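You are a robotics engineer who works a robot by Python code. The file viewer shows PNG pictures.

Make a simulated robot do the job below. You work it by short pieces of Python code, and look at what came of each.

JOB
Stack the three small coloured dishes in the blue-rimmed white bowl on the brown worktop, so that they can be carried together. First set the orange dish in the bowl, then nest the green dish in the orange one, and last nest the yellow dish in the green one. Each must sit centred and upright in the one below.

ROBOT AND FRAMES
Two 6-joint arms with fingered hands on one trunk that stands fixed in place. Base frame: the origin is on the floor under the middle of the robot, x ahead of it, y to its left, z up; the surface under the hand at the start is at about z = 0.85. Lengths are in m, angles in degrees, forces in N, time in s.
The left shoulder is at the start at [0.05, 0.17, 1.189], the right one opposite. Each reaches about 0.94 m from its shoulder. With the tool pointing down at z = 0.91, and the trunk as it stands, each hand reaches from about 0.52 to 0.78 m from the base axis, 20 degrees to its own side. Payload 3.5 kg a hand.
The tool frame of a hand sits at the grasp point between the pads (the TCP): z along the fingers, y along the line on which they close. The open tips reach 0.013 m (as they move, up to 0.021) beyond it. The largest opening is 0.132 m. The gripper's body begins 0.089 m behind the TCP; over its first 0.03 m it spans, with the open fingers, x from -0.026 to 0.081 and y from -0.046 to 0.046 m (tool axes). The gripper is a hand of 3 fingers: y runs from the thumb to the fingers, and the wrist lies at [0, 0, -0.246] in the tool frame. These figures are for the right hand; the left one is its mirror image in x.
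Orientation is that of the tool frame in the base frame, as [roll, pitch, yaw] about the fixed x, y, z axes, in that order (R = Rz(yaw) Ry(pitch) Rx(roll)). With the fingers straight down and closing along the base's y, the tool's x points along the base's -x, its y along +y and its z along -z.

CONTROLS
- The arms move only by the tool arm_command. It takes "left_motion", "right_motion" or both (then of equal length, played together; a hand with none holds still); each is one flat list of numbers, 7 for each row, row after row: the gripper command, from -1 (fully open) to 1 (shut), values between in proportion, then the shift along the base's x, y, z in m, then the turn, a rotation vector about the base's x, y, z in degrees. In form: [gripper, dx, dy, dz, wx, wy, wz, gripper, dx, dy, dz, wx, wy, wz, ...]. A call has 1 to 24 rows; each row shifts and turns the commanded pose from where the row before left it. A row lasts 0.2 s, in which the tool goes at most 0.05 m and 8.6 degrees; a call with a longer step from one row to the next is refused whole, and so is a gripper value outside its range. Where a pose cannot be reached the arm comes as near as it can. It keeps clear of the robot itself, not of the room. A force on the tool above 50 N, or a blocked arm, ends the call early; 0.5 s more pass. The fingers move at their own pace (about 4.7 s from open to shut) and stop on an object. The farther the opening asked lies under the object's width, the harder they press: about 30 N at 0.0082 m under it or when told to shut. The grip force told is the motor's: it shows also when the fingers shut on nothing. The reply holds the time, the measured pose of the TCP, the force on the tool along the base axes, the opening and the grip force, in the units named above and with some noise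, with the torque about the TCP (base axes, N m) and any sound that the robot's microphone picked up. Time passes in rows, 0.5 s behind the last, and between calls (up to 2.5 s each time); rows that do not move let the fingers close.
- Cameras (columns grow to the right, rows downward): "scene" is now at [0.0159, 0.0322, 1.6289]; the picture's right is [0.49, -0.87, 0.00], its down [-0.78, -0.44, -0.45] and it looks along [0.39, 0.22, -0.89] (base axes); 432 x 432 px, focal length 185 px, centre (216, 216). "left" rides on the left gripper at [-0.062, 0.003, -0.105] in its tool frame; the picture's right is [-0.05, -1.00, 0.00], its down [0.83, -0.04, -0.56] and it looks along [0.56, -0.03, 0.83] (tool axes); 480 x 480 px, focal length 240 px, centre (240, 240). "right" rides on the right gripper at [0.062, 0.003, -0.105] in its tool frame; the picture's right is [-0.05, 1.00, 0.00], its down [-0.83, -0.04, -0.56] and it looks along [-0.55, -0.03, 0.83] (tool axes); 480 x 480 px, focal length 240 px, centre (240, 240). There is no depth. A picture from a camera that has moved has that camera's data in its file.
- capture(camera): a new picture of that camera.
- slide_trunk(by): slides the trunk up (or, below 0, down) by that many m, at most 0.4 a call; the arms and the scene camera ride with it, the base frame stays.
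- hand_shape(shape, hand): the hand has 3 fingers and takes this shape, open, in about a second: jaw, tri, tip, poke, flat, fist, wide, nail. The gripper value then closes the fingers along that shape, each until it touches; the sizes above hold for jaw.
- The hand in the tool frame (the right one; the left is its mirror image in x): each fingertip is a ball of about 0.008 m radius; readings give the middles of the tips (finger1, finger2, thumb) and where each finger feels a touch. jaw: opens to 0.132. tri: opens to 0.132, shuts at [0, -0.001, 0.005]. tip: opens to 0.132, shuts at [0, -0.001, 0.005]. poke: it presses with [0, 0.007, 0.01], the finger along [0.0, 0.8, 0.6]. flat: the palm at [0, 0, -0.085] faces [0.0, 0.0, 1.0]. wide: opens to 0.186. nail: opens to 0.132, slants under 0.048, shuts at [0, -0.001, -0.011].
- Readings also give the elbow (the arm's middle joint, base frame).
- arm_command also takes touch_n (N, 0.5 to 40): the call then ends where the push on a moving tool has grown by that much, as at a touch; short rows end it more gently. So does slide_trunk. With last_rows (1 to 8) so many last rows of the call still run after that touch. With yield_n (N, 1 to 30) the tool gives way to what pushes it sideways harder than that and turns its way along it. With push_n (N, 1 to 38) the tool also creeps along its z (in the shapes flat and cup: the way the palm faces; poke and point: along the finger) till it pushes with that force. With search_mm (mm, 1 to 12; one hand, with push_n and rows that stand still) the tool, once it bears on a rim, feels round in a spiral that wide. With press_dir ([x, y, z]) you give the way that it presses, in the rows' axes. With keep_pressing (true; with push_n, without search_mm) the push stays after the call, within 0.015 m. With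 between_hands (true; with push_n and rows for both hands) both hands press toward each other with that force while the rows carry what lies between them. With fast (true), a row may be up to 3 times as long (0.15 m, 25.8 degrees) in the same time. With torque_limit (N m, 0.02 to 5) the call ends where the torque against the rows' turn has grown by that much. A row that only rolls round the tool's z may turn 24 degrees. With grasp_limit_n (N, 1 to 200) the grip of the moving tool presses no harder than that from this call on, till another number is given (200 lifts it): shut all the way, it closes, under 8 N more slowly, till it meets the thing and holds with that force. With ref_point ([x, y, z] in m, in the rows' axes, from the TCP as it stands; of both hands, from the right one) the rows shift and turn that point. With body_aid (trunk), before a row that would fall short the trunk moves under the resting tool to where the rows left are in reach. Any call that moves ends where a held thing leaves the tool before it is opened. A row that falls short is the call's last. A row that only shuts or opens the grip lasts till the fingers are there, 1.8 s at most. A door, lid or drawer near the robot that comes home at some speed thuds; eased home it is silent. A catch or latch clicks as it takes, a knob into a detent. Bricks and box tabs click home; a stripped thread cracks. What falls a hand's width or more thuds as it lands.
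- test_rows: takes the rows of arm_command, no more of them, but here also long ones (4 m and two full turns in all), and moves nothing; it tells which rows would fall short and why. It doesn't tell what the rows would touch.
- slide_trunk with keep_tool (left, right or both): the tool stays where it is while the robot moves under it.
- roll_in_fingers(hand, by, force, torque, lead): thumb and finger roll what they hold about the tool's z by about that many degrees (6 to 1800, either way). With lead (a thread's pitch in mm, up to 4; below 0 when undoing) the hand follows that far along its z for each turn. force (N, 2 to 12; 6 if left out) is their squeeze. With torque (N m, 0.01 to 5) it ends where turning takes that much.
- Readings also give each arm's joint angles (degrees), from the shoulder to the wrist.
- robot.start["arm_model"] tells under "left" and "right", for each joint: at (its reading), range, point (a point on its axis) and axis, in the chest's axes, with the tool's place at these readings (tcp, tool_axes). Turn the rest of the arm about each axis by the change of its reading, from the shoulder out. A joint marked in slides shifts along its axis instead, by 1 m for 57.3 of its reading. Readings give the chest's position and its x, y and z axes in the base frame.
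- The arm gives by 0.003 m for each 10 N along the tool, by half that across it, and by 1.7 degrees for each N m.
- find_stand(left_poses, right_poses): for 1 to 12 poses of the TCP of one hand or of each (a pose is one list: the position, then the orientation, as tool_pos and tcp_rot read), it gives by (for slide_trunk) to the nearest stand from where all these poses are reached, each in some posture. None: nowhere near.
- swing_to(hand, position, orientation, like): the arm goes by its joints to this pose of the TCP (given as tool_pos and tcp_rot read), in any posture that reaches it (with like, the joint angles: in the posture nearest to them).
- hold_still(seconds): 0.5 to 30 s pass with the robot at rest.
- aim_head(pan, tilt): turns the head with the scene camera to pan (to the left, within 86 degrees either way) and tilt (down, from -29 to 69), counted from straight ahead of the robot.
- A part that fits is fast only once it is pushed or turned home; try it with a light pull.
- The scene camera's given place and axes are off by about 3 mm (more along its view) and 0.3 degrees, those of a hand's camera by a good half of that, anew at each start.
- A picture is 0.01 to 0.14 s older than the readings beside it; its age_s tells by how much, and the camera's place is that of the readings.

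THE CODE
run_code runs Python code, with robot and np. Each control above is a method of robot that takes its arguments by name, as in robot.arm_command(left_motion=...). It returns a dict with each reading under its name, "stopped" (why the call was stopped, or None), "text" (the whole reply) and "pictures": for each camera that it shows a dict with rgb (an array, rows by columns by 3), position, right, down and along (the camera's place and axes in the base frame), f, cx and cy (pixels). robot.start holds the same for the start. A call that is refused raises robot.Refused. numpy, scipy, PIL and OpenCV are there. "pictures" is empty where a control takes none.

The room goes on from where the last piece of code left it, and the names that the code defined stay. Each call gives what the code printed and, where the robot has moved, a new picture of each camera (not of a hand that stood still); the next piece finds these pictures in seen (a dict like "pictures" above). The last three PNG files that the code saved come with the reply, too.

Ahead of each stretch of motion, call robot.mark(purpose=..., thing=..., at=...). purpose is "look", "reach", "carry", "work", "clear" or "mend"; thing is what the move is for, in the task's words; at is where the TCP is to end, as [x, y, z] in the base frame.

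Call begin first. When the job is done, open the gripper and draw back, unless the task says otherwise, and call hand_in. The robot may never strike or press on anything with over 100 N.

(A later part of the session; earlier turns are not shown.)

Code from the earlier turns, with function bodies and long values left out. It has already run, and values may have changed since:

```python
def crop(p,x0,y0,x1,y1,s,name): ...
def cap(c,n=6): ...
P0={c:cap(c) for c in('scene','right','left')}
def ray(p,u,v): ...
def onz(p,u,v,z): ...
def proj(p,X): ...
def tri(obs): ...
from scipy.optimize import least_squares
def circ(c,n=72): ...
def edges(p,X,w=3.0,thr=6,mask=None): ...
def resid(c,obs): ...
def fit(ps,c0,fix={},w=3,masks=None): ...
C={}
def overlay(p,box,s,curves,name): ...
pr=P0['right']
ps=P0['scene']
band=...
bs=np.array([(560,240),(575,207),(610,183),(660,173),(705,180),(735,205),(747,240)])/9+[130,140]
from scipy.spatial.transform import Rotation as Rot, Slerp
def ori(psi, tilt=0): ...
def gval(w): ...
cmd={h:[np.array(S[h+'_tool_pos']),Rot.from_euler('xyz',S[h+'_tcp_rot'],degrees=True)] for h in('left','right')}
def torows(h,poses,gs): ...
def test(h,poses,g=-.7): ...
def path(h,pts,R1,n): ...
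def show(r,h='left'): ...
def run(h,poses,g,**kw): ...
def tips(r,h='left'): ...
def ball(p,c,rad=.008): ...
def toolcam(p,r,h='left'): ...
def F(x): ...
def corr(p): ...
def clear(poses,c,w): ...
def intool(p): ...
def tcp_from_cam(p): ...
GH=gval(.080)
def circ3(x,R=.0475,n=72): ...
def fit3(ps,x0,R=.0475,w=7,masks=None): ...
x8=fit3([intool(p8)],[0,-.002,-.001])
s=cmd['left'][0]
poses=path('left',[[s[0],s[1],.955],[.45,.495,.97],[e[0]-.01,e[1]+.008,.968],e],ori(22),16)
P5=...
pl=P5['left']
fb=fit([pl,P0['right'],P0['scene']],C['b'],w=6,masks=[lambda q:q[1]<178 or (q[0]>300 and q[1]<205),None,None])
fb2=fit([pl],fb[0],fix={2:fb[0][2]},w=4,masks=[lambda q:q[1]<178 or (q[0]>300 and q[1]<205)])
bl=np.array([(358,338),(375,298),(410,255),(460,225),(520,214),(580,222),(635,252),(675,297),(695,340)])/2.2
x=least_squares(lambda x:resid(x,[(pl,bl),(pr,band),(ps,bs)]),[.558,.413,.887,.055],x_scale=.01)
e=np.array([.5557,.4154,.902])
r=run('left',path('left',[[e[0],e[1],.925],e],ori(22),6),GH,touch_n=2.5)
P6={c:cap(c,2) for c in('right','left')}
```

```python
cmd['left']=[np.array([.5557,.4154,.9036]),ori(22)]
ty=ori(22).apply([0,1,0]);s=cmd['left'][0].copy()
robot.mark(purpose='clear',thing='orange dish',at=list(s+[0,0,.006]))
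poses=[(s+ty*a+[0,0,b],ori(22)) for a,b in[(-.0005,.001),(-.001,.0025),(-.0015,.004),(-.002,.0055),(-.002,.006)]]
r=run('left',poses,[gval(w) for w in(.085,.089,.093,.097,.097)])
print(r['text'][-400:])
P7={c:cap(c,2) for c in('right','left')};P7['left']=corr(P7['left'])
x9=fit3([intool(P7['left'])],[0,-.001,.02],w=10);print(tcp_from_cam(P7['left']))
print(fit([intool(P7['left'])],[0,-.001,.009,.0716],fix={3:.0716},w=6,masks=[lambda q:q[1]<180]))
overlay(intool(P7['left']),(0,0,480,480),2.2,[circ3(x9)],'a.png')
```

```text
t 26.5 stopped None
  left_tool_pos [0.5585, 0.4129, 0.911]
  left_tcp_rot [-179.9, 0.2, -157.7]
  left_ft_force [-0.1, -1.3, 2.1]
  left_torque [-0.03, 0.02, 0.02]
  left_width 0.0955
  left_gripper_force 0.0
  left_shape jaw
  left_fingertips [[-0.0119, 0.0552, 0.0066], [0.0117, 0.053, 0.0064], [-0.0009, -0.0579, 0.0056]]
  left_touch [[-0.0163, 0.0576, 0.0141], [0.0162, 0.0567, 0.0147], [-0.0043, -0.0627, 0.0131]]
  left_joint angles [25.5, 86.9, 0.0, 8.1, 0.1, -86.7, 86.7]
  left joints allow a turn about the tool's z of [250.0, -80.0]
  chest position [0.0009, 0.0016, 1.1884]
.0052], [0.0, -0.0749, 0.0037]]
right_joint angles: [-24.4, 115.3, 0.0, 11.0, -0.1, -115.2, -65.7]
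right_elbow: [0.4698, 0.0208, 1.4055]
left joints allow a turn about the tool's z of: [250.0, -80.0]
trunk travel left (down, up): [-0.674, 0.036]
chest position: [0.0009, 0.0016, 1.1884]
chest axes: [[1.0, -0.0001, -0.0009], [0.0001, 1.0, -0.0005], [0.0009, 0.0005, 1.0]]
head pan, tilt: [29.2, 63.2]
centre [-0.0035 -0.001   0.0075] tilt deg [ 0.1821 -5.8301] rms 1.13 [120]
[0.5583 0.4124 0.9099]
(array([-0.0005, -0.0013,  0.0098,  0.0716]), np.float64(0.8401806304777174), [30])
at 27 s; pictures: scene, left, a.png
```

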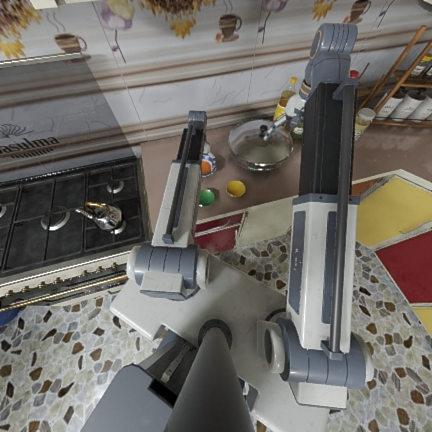

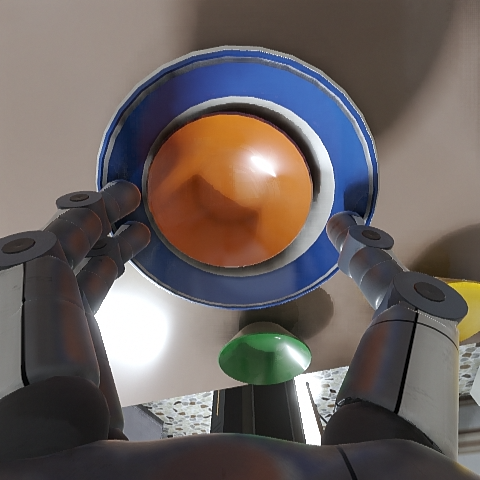

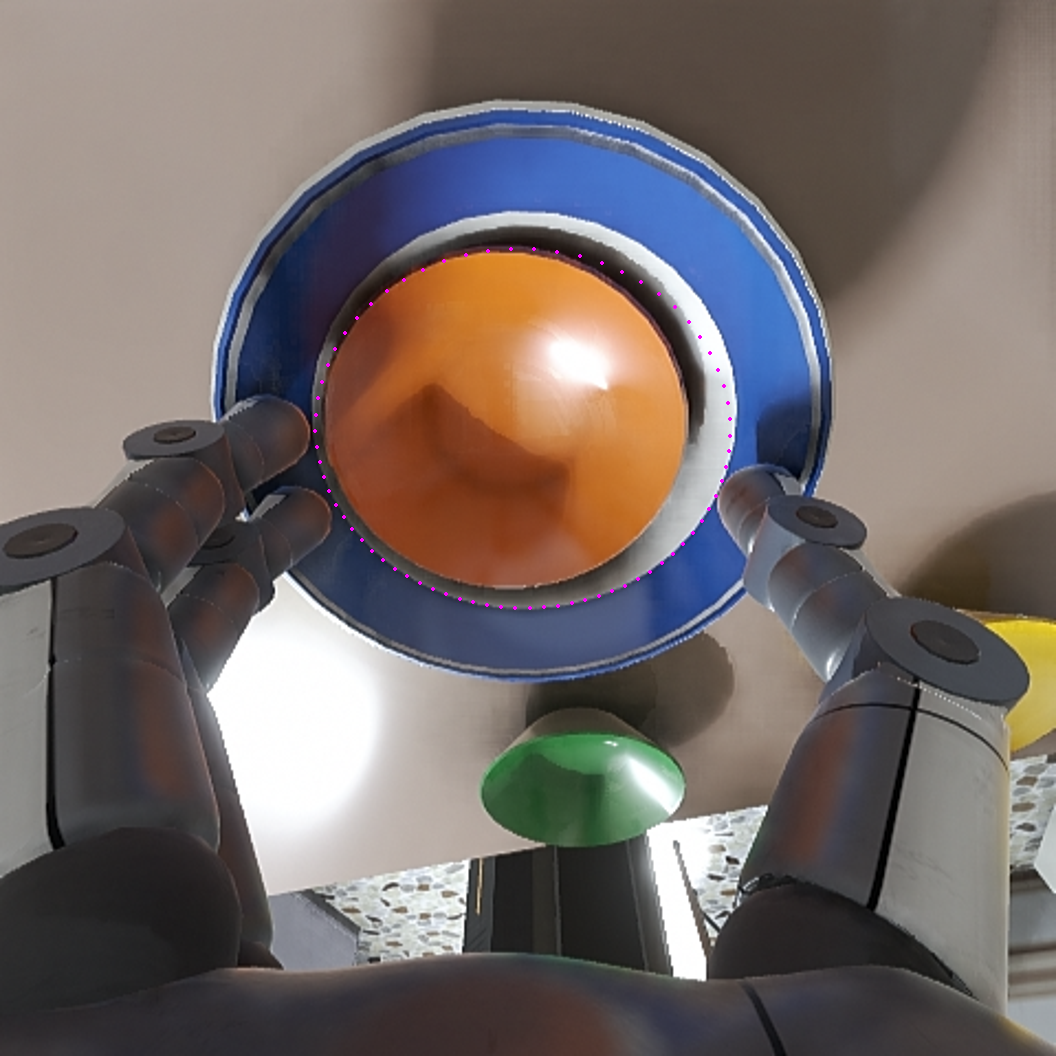

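```python
def fitpts(obs,x0,R=.0475):
    def F(x):
        n=Rot.from_rotvec([x[3],x[4],0]).apply([0,0,1]);o=[]
        for p,E in obs:
            D=np.array([ray(p,u,v) for u,v in E]);t=((x[:3]-p['position'])@n)/(D@n);Q=p['position']+D*t[:,None]
            o.append((np.linalg.norm(Q-x[:3],axis=1)-R)*p['f']/((Q-p['position'])@p['along']))
        return np.concatenate(o)
    rr=least_squares(F,np.array(list(x0)+[0]*(5-len(x0)),float),loss='soft_l1',f_scale=.5,x_scale=[.01,.01,.01,.1,.1]);x=rr.x
    print('pts centre',x[:3],'tilt',np.degrees(x[3:]),'rms',np.sqrt(np.mean(rr.fun**2)));return x
E=np.array([(326,420),(345,335),(410,270),(500,247),(590,262),(660,325),(688,410),(665,500),(600,565),(510,589),(420,566),(350,500)])/2.2
x=fitpts([(P7['left'],E)],[.557,.416,.888])
xo=fit3([P7['left']],x,w=1.8)
xb=fit3([P7['left']],C['b'][:3],R=.0716,w=4,masks=[lambda q:q[1]<185 or q[1]>280])
xo2=fit3([P7['left'],P7['right']],xo,w=1.8)
overlay(P7['left'],(80,30,400,330),3.5,[circ3(xo),circ3(xb,.0716)],'a.png')
overlay(P7['right'],(400,50,480,180),8,[circ3(xo),circ3(xb,.0716)],'b.png')
crop(cap('scene',2),180,145,230,185,20,'c.png')
```

```text
pts centre [0.5588 0.4155 0.8842] tilt [0.1205 2.9522] rms 0.4714595168394304
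centre [0.5583 0.4153 0.8848] tilt deg [0.7524 1.6845] rms 0.53 [120]
centre [0.5592 0.4117 0.9006] tilt deg [-1.6202 -0.5558] rms 0.91 [85]
centre [0.5583 0.4153 0.8856] tilt deg [1.1173 0.5432] rms 0.66 [120, 70]
at 27 s; pictures: a.png, b.png, c.png
```

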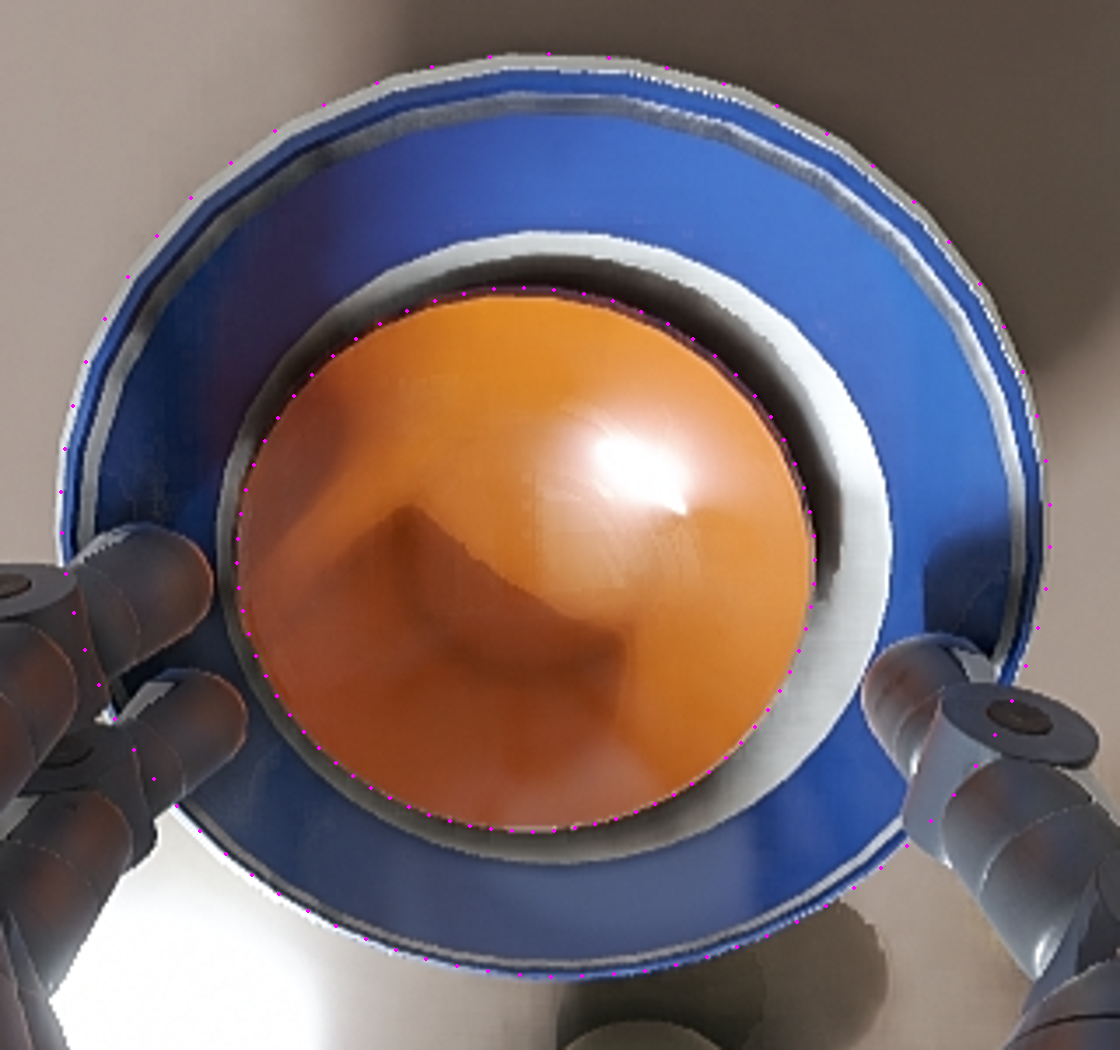

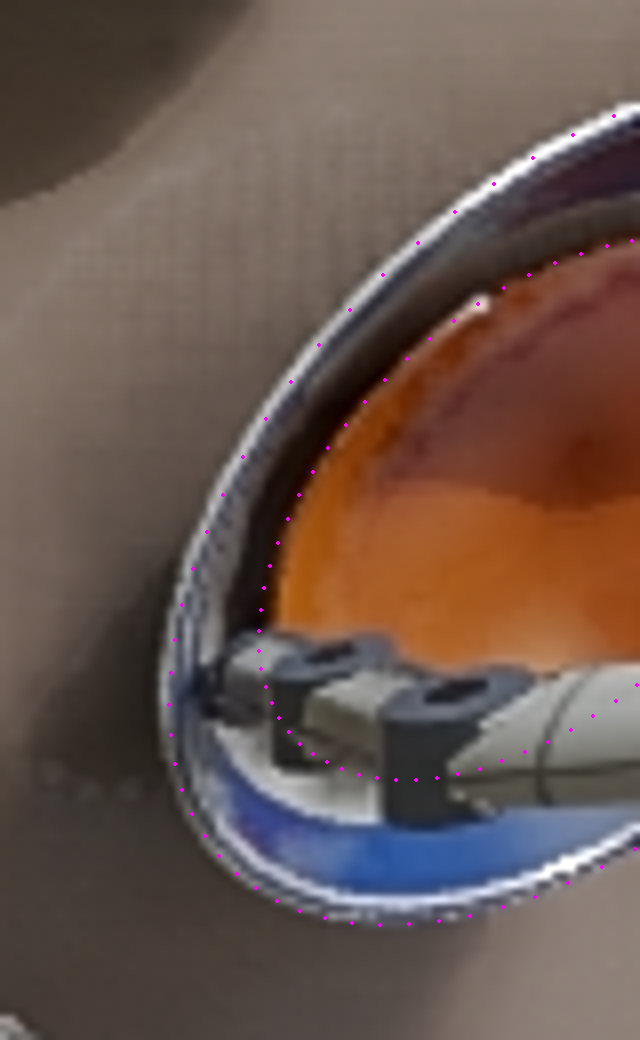

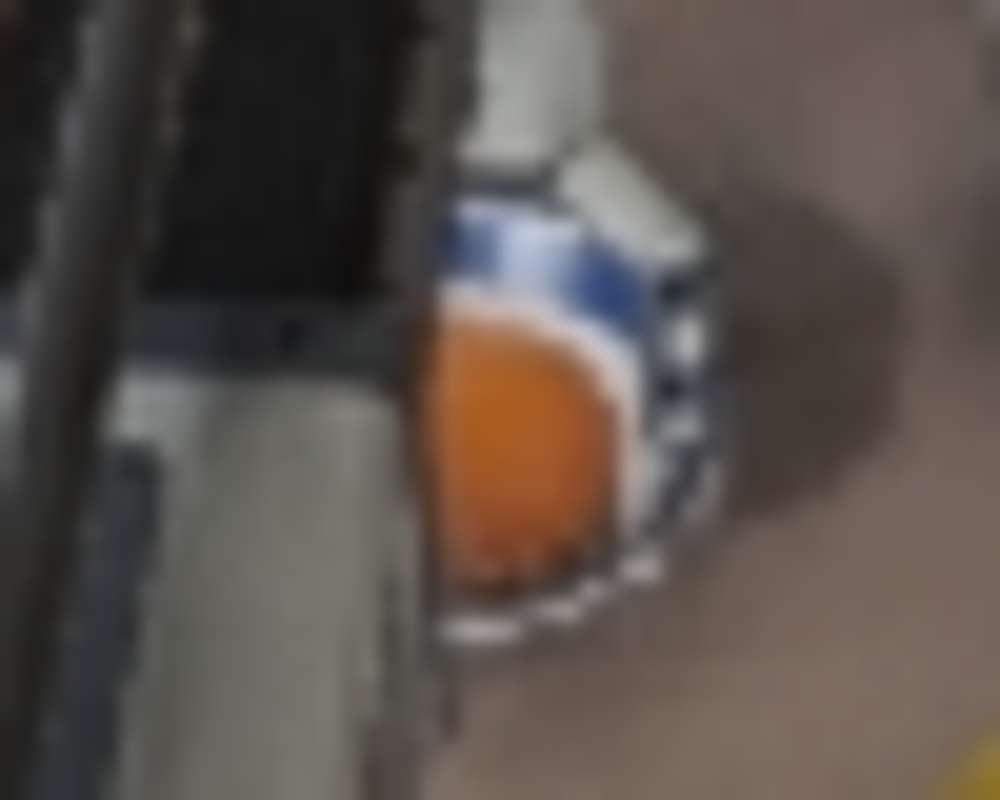

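```python
s=cmd['left'][0].copy();e=np.array([.4105,.3145,.918])
poses=path('left',[[s[0],s[1],.96],[.50,.375,.955],[e[0]+.012,e[1]+.006,.95],e],ori(22,9),11)
gs=[gval(.097)]*3+[gval(.112)]*8
print(robot.test_rows(left_motion=torows('left',poses,gs))['text'])
robot.mark(purpose='reach',thing='green dish',at=[.408,.313,.876])
r=run('left',poses,gs)
p10=corr(cap('left',2));t=tcp_from_cam(p10);print(t,cmd['left'][0])
f=fit([p10],[.4085,.312,.8775,.0475],fix={3:.0475},w=7);print(f)
overlay(p10,(0,0,480,480),2.2,[circ(f[0])],'a.png')
P8={c:cap(c,2) for c in('right','scene')}
overlay(P8['right'],(400,50,480,180),8,[],'b.png')
```

```text
every row is in reach
left fingertips at the last pose, as now bent (base frame): [[0.402, 0.369, 0.911], [0.381, 0.359, 0.914], [0.434, 0.26, 0.913]]
t 29.1 stopped None
  left_tool_pos [0.4133, 0.314, 0.9204]
  left_tcp_rot [180.0, -8.9, -157.9]
  left_ft_force [-1.0, -0.7, -0.2]
  left_torque [0.02, -0.01, -0.01]
  left_width 0.111
  left_gripper_force 0.0
  left_shape jaw
  left_fingertips [[-0.0118, 0.0641, 0.0058], [0.0117, 0.0641, 0.0051], [0.0001, -0.0649, 0.0041]]
  left_joint angles [21.6, 86.7, 0.0, 0.5, 0.1, -95.5, 90.4]
  left joints allow a turn about the tool's z of [260.0, -80.0]
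  chest position [0.0008, 0.0017, 1.1884]
[0.4111 0.3133 0.9188] [0.4105 0.3145 0.918 ]
(array([0.408 , 0.311 , 0.8777, 0.0475]), np.float64(0.7258308869725217), [72])
at 29 s; pictures: scene, left, a.png, b.png
```

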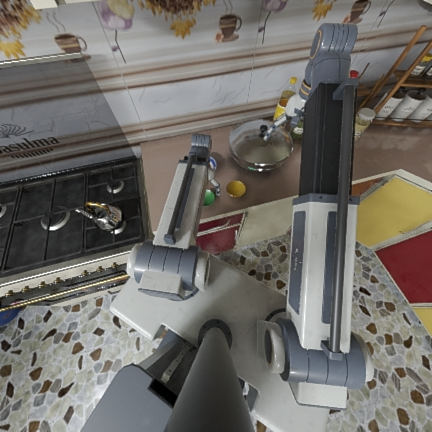

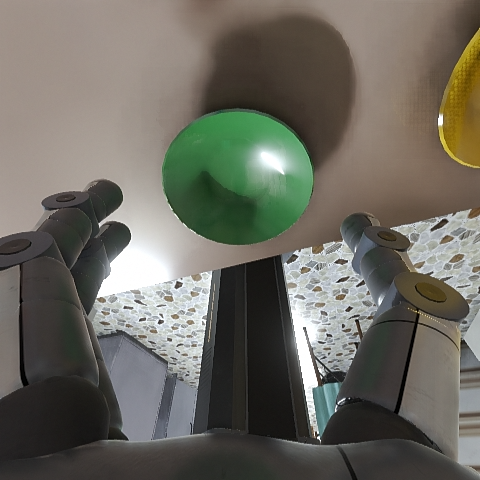

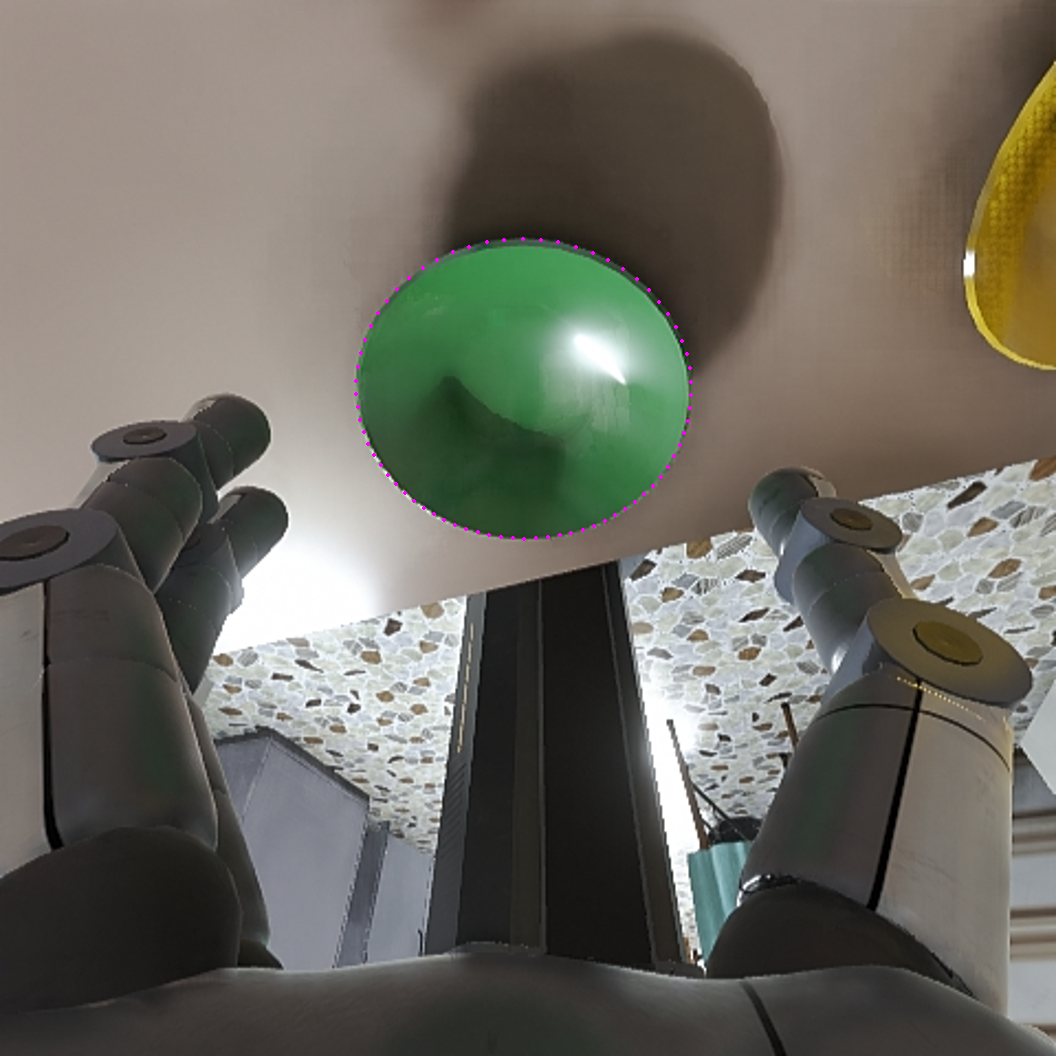

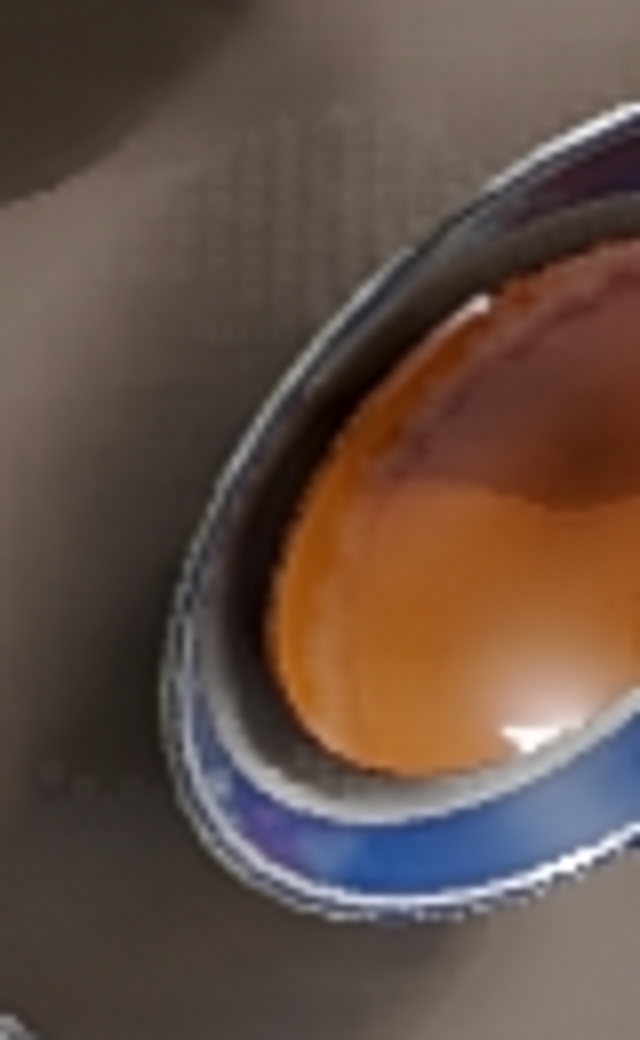

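```python
e=np.array([.4078,.3136,.8763])
poses=path('left',[[e[0],e[1],.9],e],ori(22,8.5),5)
tx=robot.test_rows(left_motion=torows('left',poses,[gval(.112)]*5))['text'];print(tx)
assert tx.startswith('every')
robot.mark(purpose='reach',thing='green dish',at=list(e))
r=run('left',poses,gval(.112))
p11=corr(r['pictures']['left']) if 'left' in r['pictures'] else corr(cap('left',1))
xg=fit3([intool(p11)],[0,-.001,0,0,np.radians(-8.5)],w=7);print(tcp_from_cam(p11))
def colour(p,u,v): return np.asarray(p['rgb'],float)[v-3:v+4,u-3:u+4].mean((0,1))
cs_=[colour(p11,u,v) for u,v in[(158,215),(320,215),(238,142),(238,275)]];print(cs_)
if np.abs(xg[:3]-[0,-.001,0]).max()<.002 and all(c[1]>1.25*c[0] for c in cs_):
    r=run('left',[tuple(cmd['left'])]*3,GH,grasp_limit_n=5)
    p11=corr(cap('left',2));xg=fit3([intool(p11)],xg,w=5)
overlay(intool(p11),(40,90,440,330),3,[circ3(xg)],'a.png')
```

```text
every row is in reach
left fingertips at the last pose, as now bent (base frame): [[0.396, 0.376, 0.869], [0.374, 0.368, 0.873], [0.434, 0.253, 0.873]]
t 30.6 stopped None
  left_tool_pos [0.4101, 0.3127, 0.8774]
  left_tcp_rot [180.0, -8.5, -158.0]
  left_ft_force [0.5, -1.0, 0.0]
  left_torque [0.0, 0.01, -0.03]
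  left_width 0.111
  left_gripper_force 0.1
  left_shape jaw
  left_fingertips [[-0.0118, 0.0641, 0.0058], [0.0117, 0.0641, 0.0051], [0.0001, -0.0649, 0.0041]]
  left_joint angles [21.6, 81.1, 0.0, 0.5, 0.0, -89.6, 90.4]
  left joints allow a turn about the tool's z of [260.0, -80.0]
  chest position [0.0008, 0.0017, 1.1884]
centre [ 0.0014 -0.0007 -0.0001] tilt deg [ 0.6944 -7.6961] rms 0.65 [120]
[0.4078 0.3119 0.8771]
[array([52.8163, 96.0612, 58.7347]), array([161.0204, 192.5306, 175.5102]), array([ 65.8163, 148.7347,  81.3061]), array([38.5306, 70.0204, 41.898 ])]
at 31 s; pictures: scene, left, a.png
```

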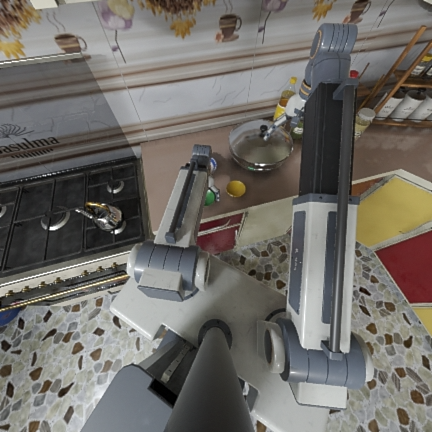

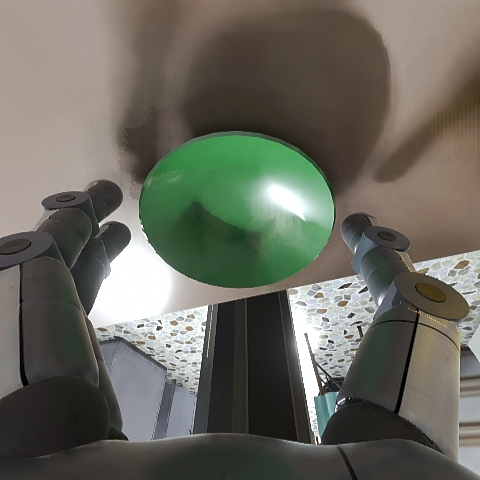

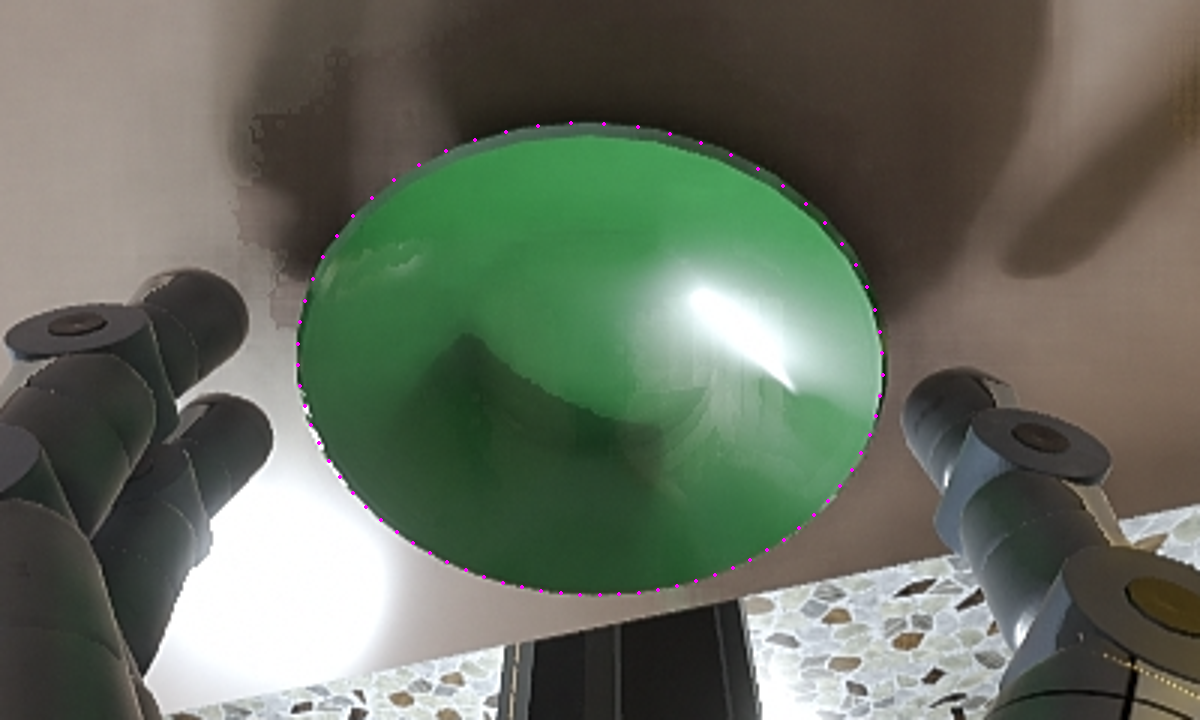

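```python
r=run('left',[tuple(cmd['left'])]*3,GH,grasp_limit_n=5)
p11=corr(cap('left',2));xg=fit3([intool(p11)],xg,w=5)
overlay(intool(p11),(40,90,440,330),3,[circ3(xg)],'a.png')
```

```text
t 32.6 stopped None
  left_tool_pos [0.4097, 0.3126, 0.8771]
  left_tcp_rot [180.0, -8.6, -158.0]
  left_ft_force [0.4, -0.3, 0.9]
  left_mean force [0.04, -0.11, -0.08]
  left_torque [-0.02, 0.01, 0.02]
  left_width 0.0811
  left_gripper_force 4.3
  left_shape jaw
  left_fingertips [[-0.0116, 0.0465, 0.0049], [0.0119, 0.0476, 0.0054], [-0.0003, -0.0549, 0.0044]]
  left_touch [[-0.0101, 0.0438, -0.0027], [0.011, 0.0417, -0.0006], [0.0011, -0.0491, -0.0018]]
  left_joint angles [21.6, 81.0, 0.0, 0.5, 0.0, -89.5, 90.4]
  left joints allow a turn about the tool's z of [260.0, -80.0]
  chest position [0.0008, 0.0017, 1.1883]
centre [ 0.0006 -0.0023 -0.0009] tilt deg [ 0.0253 -7.8022] rms 0.79 [115]
at 33 s; pictures: scene, left, a.png
```

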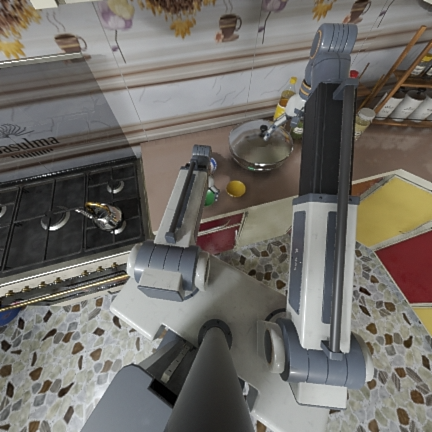

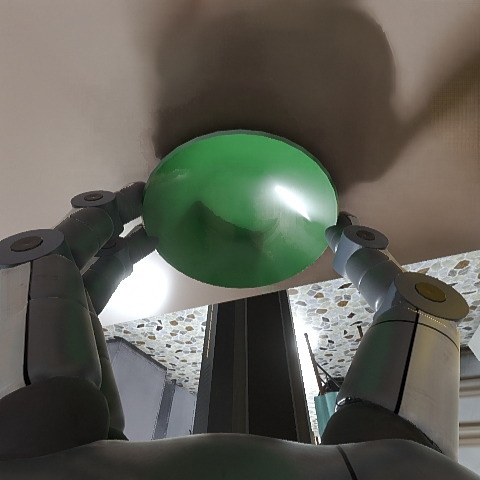

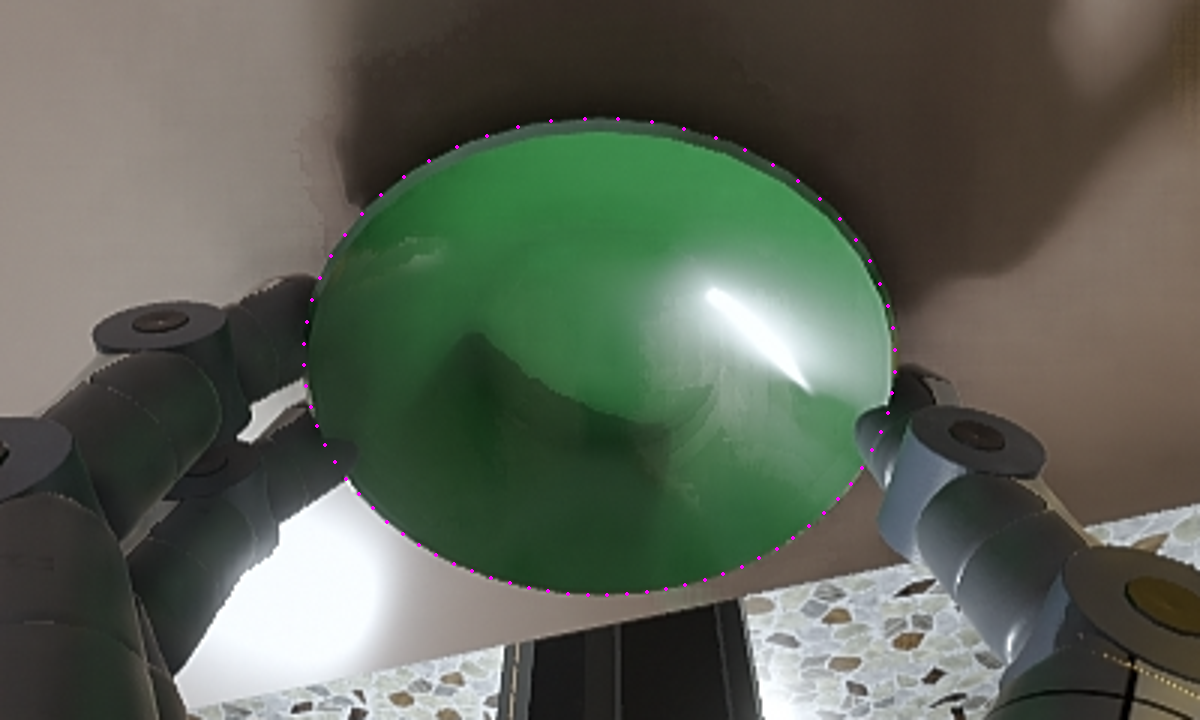

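```python
s=cmd['left'][0].copy();e=np.array([.557,.4155,.935])
poses=path('left',[[s[0]+.003,s[1]+.001,.965],[.46,.35,.975],[e[0]-.004,e[1]-.003,.972],e],ori(22,8),15)
def bowlclear(poses):
    m=1
    for p,R in poses:
        d=np.linalg.norm(p[:2]-C['b'][:2]);rr=abs(d-.0716)
        if rr<.055: m=min(m,p[2]-np.interp(rr,[0,.024,.0475],[.031,.031,.002])-.902)
    return m
print(bowlclear(poses));assert bowlclear(poses)>.012
tx=robot.test_rows(left_motion=torows('left',poses,[GH]*len(poses)))['text'];print(tx);assert tx.startswith('every')
robot.mark(purpose='carry',thing='green dish',at=[.557,.4155,.906])
r=run('left',poses,GH)
if not r['stopped']:
    p12=corr(cap('left',2));xg=fit3([intool(p12)],xg,w=6);print(tcp_from_cam(p12))
    fb=fit([p12],C['b'],fix={3:.0716},w=6,masks=[lambda q:q[1]<178 or (q[0]>300 and q[1]<205)]);print(fb)
    overlay(p12,(0,0,480,480),2.2,[circ(fb[0])],'a.png')
    overlay(intool(p12),(40,90,440,330),3,[circ3(xg)],'b.png')
```

```text
0.029914322755936085
every row is in reach
left fingertips at the last pose, as now bent (base frame): [[0.552, 0.463, 0.929], [0.53, 0.454, 0.932], [0.579, 0.364, 0.931]]
t 36.1 stopped None
  left_tool_pos [0.5595, 0.4152, 0.9346]
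  left_tcp_rot [179.9, -7.9, -158.0]
  left_ft_force [-0.2, 0.2, -1.6]
  left_torque [-0.02, 0.03, 0.06]
  left_width 0.081
  left_gripper_force 4.0
  left_shape jaw
  left_fingertips [[-0.0116, 0.0465, 0.0049], [0.0119, 0.0476, 0.0054], [-0.0003, -0.0549, 0.0044]]
  left_touch [[-0.0101, 0.0443, -0.0035], [0.0107, 0.0417, 0.0003], [0.0011, -0.049, 0.0007]]
  left_joint angles [25.4, 89.2, 0.0, 10.2, -0.5, -97.1, 86.6]
  left joints allow a turn about the tool's z of [250.0, -80.0]
  chest position [0.001, 0.0019, 1.1883]
centre [ 0.0006 -0.0023 -0.001 ] tilt deg [-0.4124 -7.9509] rms 0.78 [117]
[0.5575 0.4156 0.9348]
(array([0.5581, 0.4124, 0.9006, 0.0716]), np.float64(0.6649337639786447), [36])
at 36 s; pictures: scene, left, a.png, b.png
```

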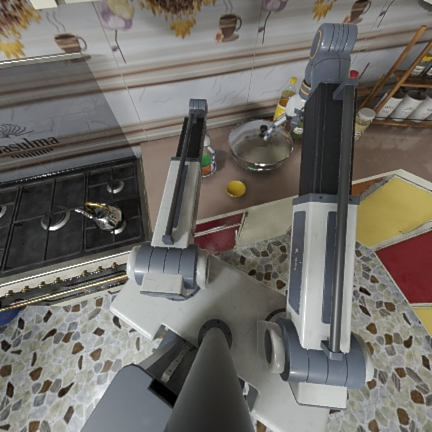

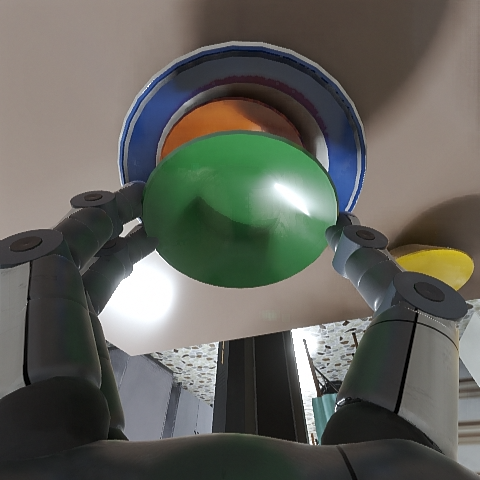

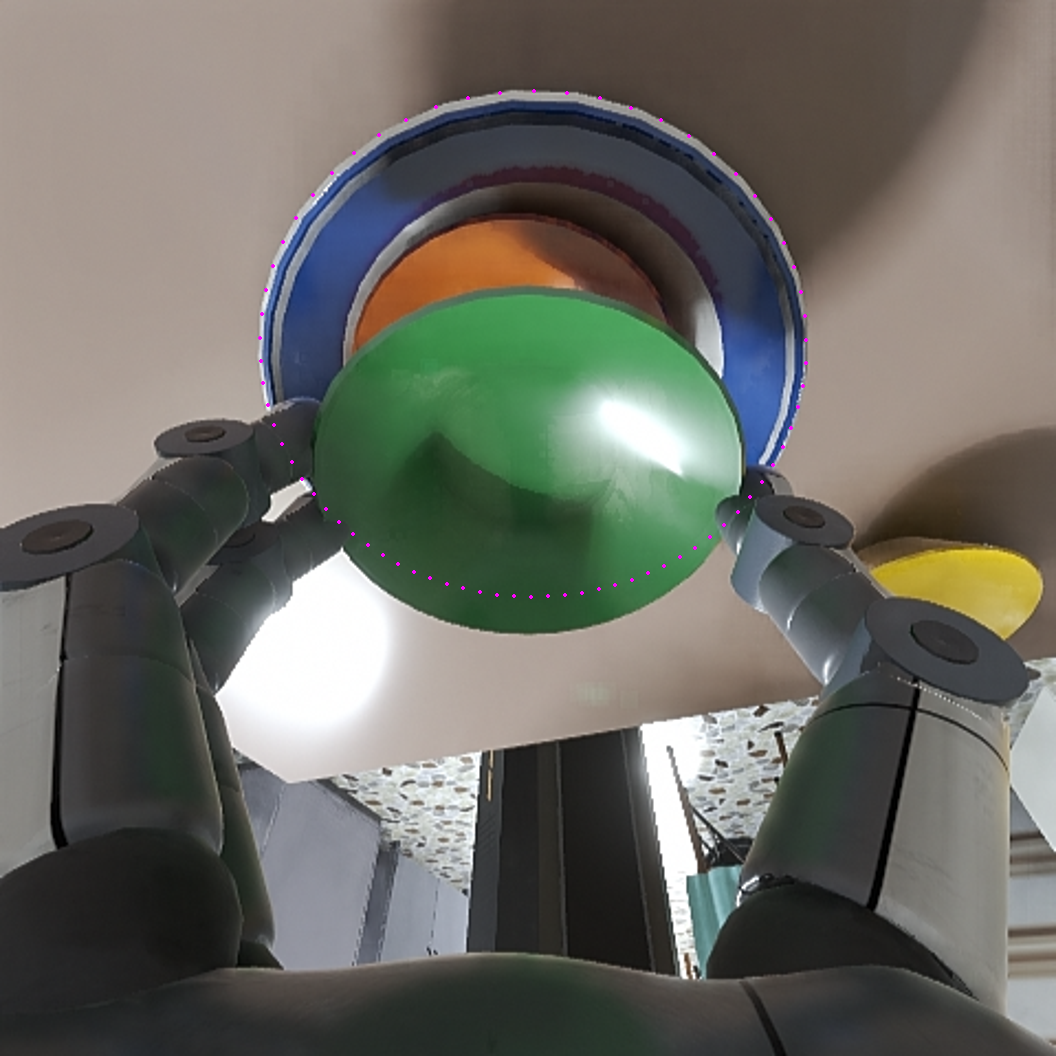

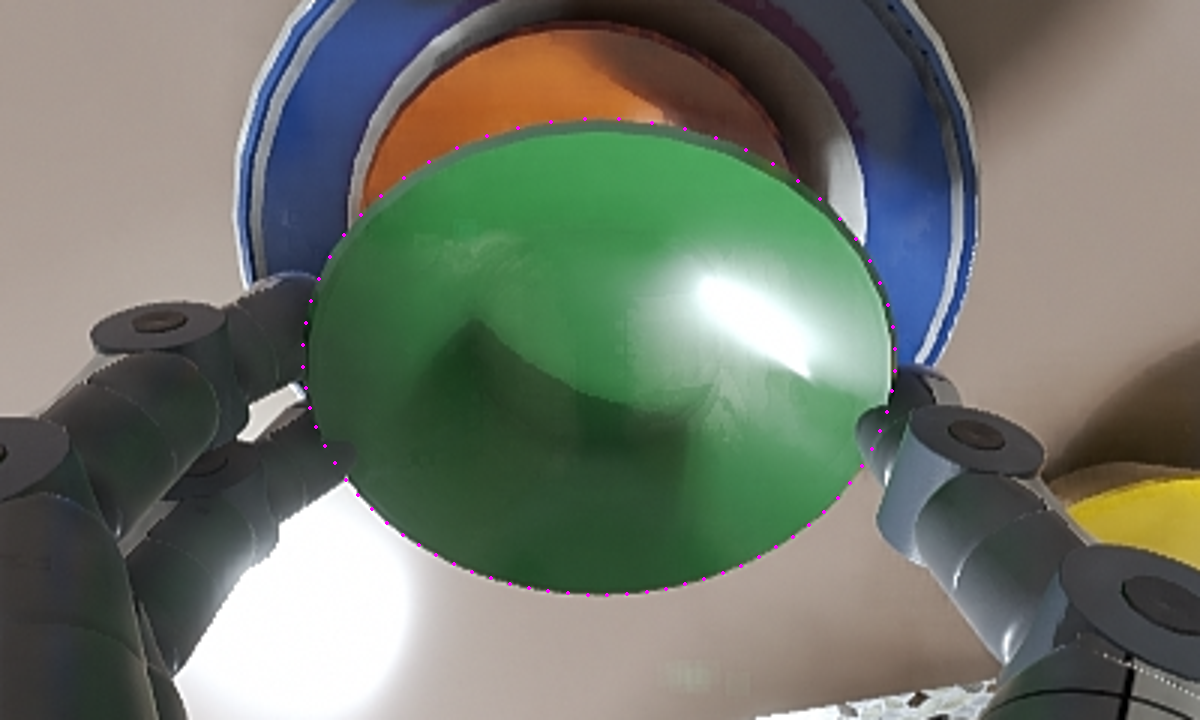

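```python
e=np.array([.5567,.4157,.9065])
robot.mark(purpose='carry',thing='green dish',at=list(e))
r=run('left',path('left',[e],ori(22,8),5),GH,touch_n=2.5)
p13=corr(r['pictures']['left']) if 'left' in r['pictures'] else corr(cap('left',1))
t=tcp_from_cam(p13);print(t)
xg2=fit3([intool(p13)],xg,w=5)
if r['stopped']: cmd['left']=[np.array([e[0],e[1],t[2]]),ori(22,8)]
fb=fit([p13],C['b'],fix={3:.0716},w=6,masks=[lambda q:q[1]<178]);print(fb)
if t[2]<.911 and np.abs(xg2[:3]-xg[:3]).max()<.002 and fb[1]<1.2 and fb[2][0]>22 and np.linalg.norm(fb[0][:2]-C['b'][:2])<.004:
    s=cmd['left'][0].copy();dz=.9125-s[2]
    robot.mark(purpose='clear',thing='green dish',at=list(s+[0,0,dz]))
    poses=[(s+ty*a+[0,0,b*dz],ori(22,8)) for a,b in[(-.0007,.2),(-.0014,.5),(-.002,.8),(-.0024,1),(-.0024,1)]]
    r=run('left',poses,[gval(w) for w in(.085,.089,.093,.097,.097)])
    P9={c:cap(c,2) for c in('right','left')};P9['left']=corr(P9['left'])
    crop(P9['left'],80,10,400,310,3.5,'a.png');crop(P9['right'],400,50,480,180,8,'b.png')
```

```text
t 37.7 stopped None
  left_tool_pos [0.5595, 0.415, 0.9076]
  left_tcp_rot [179.9, -7.9, -158.0]
  left_ft_force [0.0, -0.1, -0.7]
  left_torque [0.0, -0.02, -0.03]
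  left_width 0.0806
  left_gripper_force 3.6
  left_shape jaw
  left_fingertips [[-0.0116, 0.0465, 0.0049], [0.0119, 0.0476, 0.0054], [-0.0003, -0.0549, 0.0044]]
  left_touch [[-0.01, 0.0442, -0.0033], [0.0109, 0.0418, -0.0001], [0.0011, -0.0485, -0.0006]]
  left_joint angles [25.4, 86.6, 0.0, 10.3, -0.5, -94.4, 86.6]
  left joints allow a turn about the tool's z of [250.0, -80.0]
  chest position [0.001, 0.0019, 1.1883]
[0.5588 0.415  0.9073]
centre [ 0.0005 -0.0021 -0.0015] tilt deg [-0.4905 -7.797 ] rms 0.82 [115]
(array([0.5584, 0.4118, 0.9008, 0.0716]), np.float64(0.4647615043529826), [27])
t 39.2 stopped None
  left_tool_pos [0.559, 0.413, 0.913]
  left_tcp_rot [179.9, -7.9, -158.0]
  left_ft_force [-0.3, 0.1, -0.5]
  left_torque [0.0, 0.01, 0.0]
  left_width 0.0953
  left_gripper_force 0.0
  left_shape jaw
  left_fingertips [[-0.0124, 0.0563, 0.0045], [0.0124, 0.0557, 0.0049], [0.0002, -0.0574, 0.0037]]
  left_joint angles [25.2, 87.1, 0.0, 10.2, -0.5, -94.9, 86.8]
  left joints allow a turn about the tool's z of [260.0, -80.0]
  chest position [0.0009, 0.0018, 1.1884]
at 39 s; pictures: scene, left, a.png, b.png
```

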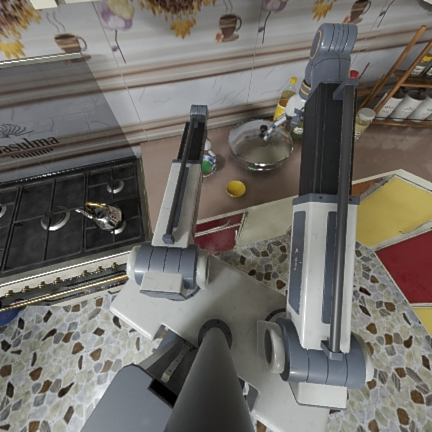

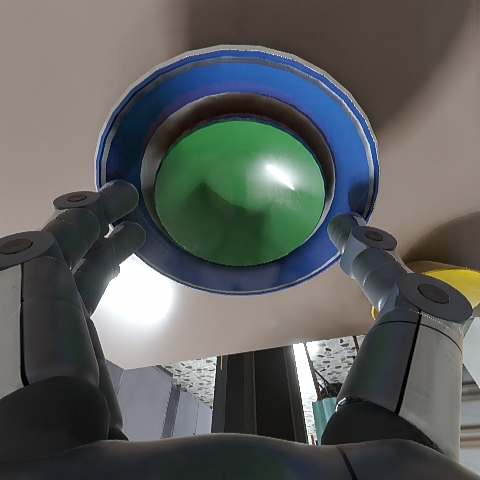

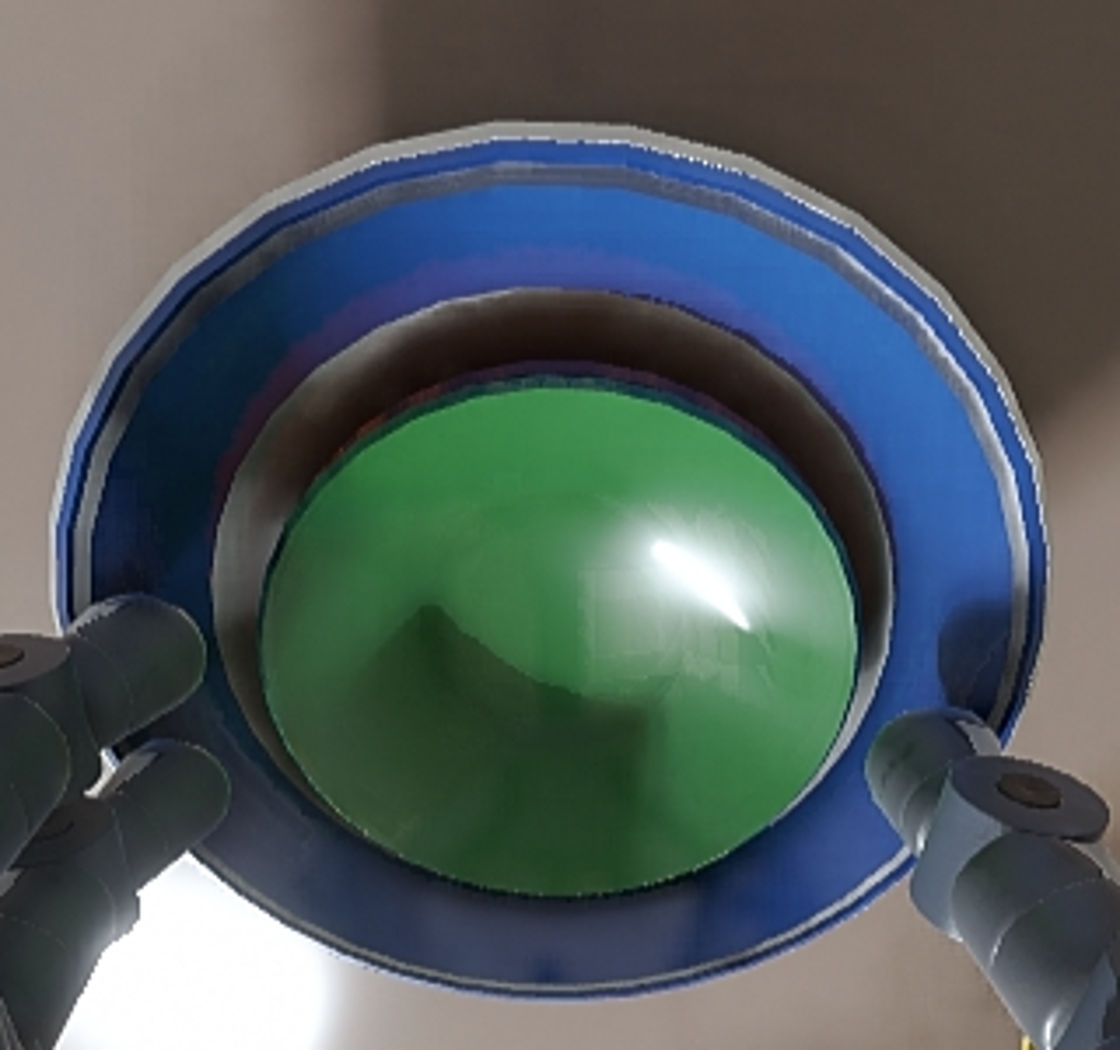

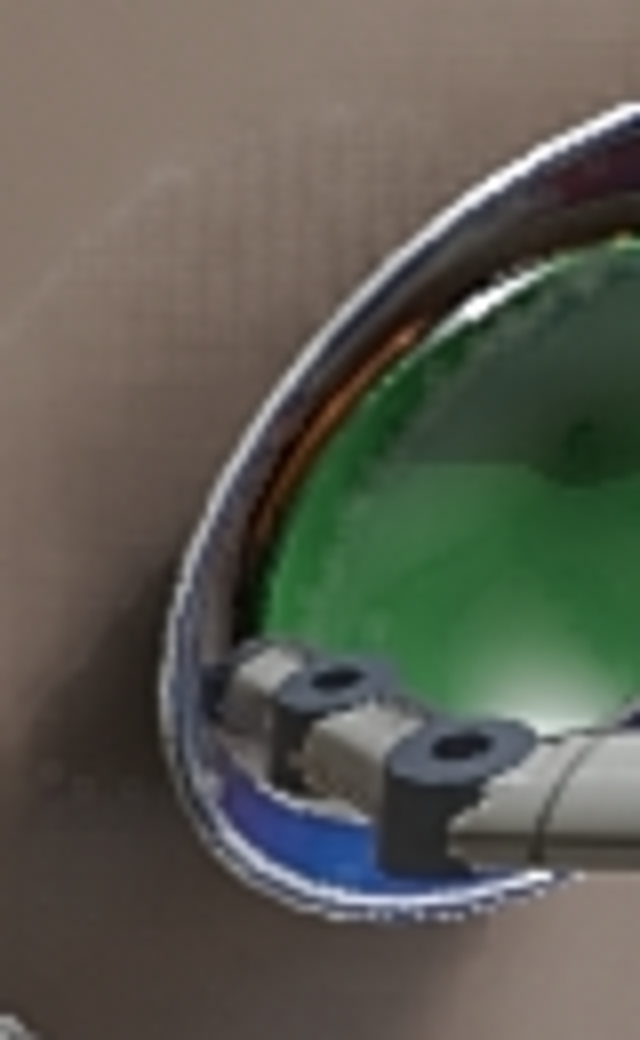

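```python
E=np.array([(261,630),(290,515),(380,427),(470,386),(560,375),(660,390),(770,455),(840,550),(861,640),(835,745),(750,840),(650,886),(560,897),(460,882),(350,820),(280,725)])/3.5+[80,10]
x=fitpts([(P9['left'],E)],[.558,.412,.89])
xgp=fit3([P9['left']],x,w=1.8)
xb=fit3([P9['left']],C['b'][:3],R=.0716,w=4,masks=[lambda q:q[1]<180 or q[1]>270])
assert np.abs(np.degrees(xgp[3:])).max()<5
s=cmd['left'][0].copy();e=np.array([.528,.2105,.912])
poses=path('left',[[s[0],s[1],.955],[.545,.32,.945],[e[0]+.002,e[1]+.02,.935],e],ori(22,0),11)
gs=[gval(.097)]*3+[gval(.112)]*8
tx=robot.test_rows(left_motion=torows('left',poses,gs))['text'];print(tx);assert tx.startswith('every')
print(np.array([p for p,R in poses]))
```

```text
pts centre [0.5568 0.4093 0.892 ] tilt [-1.3051  1.0438] rms 0.2890859508379197
centre [0.5574 0.4093 0.8931] tilt deg [-0.0037  0.4698] rms 0.64 [120]
centre [0.5575 0.4107 0.8999] tilt deg [-0.5651  0.6933] rms 0.73 [83]
every row is in reach
left fingertips at the last pose, as now bent (base frame): [[0.52, 0.266, 0.908], [0.498, 0.257, 0.908], [0.552, 0.156, 0.908]]
[[0.5575 0.413  0.917 ]
 [0.5567 0.4066 0.9283]
 [0.5541 0.3882 0.9374]
 [0.5503 0.362  0.9414]
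 [0.5459 0.3317 0.9416]
 [0.5412 0.3003 0.9391]
 [0.5367 0.2704 0.9346]
 [0.5328 0.2446 0.9286]
 [0.5299 0.2251 0.9217]
 [0.5284 0.2138 0.9151]
 [0.528  0.2105 0.912 ]]
at 39 s; pictures: scene
```

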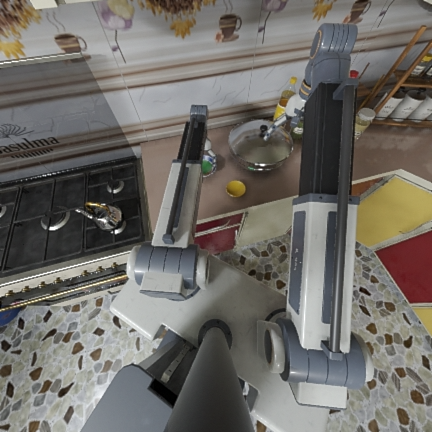

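```python
robot.mark(purpose='reach',thing='yellow dish',at=[.528,.209,.877])
r=run('left',poses,gs)
print(r['right_ft_force'],r['right_tool_pos'])
p14=corr(cap('left',2));t=tcp_from_cam(p14);print(t,cmd['left'][0])
f=fit([p14],[.528,.2065,.8775,.0475],fix={3:.0475},w=7);print(f)
overlay(p14,(0,0,480,480),2.2,[circ(f[0])],'a.png')
```

```text
t 41.9 stopped None
  left_tool_pos [0.5308, 0.2089, 0.9134]
  left_tcp_rot [179.9, -0.3, -158.1]
  left_ft_force [0.4, 0.6, 0.8]
  left_torque [0.03, 0.0, -0.01]
  left_width 0.1085
  left_gripper_force 0.2
  left_shape jaw
  left_fingertips [[-0.0115, 0.064, 0.0045], [0.0123, 0.0638, 0.0049], [-0.0001, -0.0656, 0.0035]]
  left_joint angles [4.7, 86.7, 0.0, 3.6, 0.0, -86.9, 107.3]
  left joints allow a turn about the tool's z of [280.0, -60.0]
  chest position [0.0009, 0.0015, 1.1884]
[-0.4, -0.1, -0.1] [0.5553, 0.0587, 1.2024]
[0.5302 0.2102 0.9122] [0.528  0.2105 0.912 ]
(array([0.5294, 0.2064, 0.8781, 0.0475]), np.float64(0.5688524283654688), [72])
at 42 s; pictures: scene, left, a.png
```

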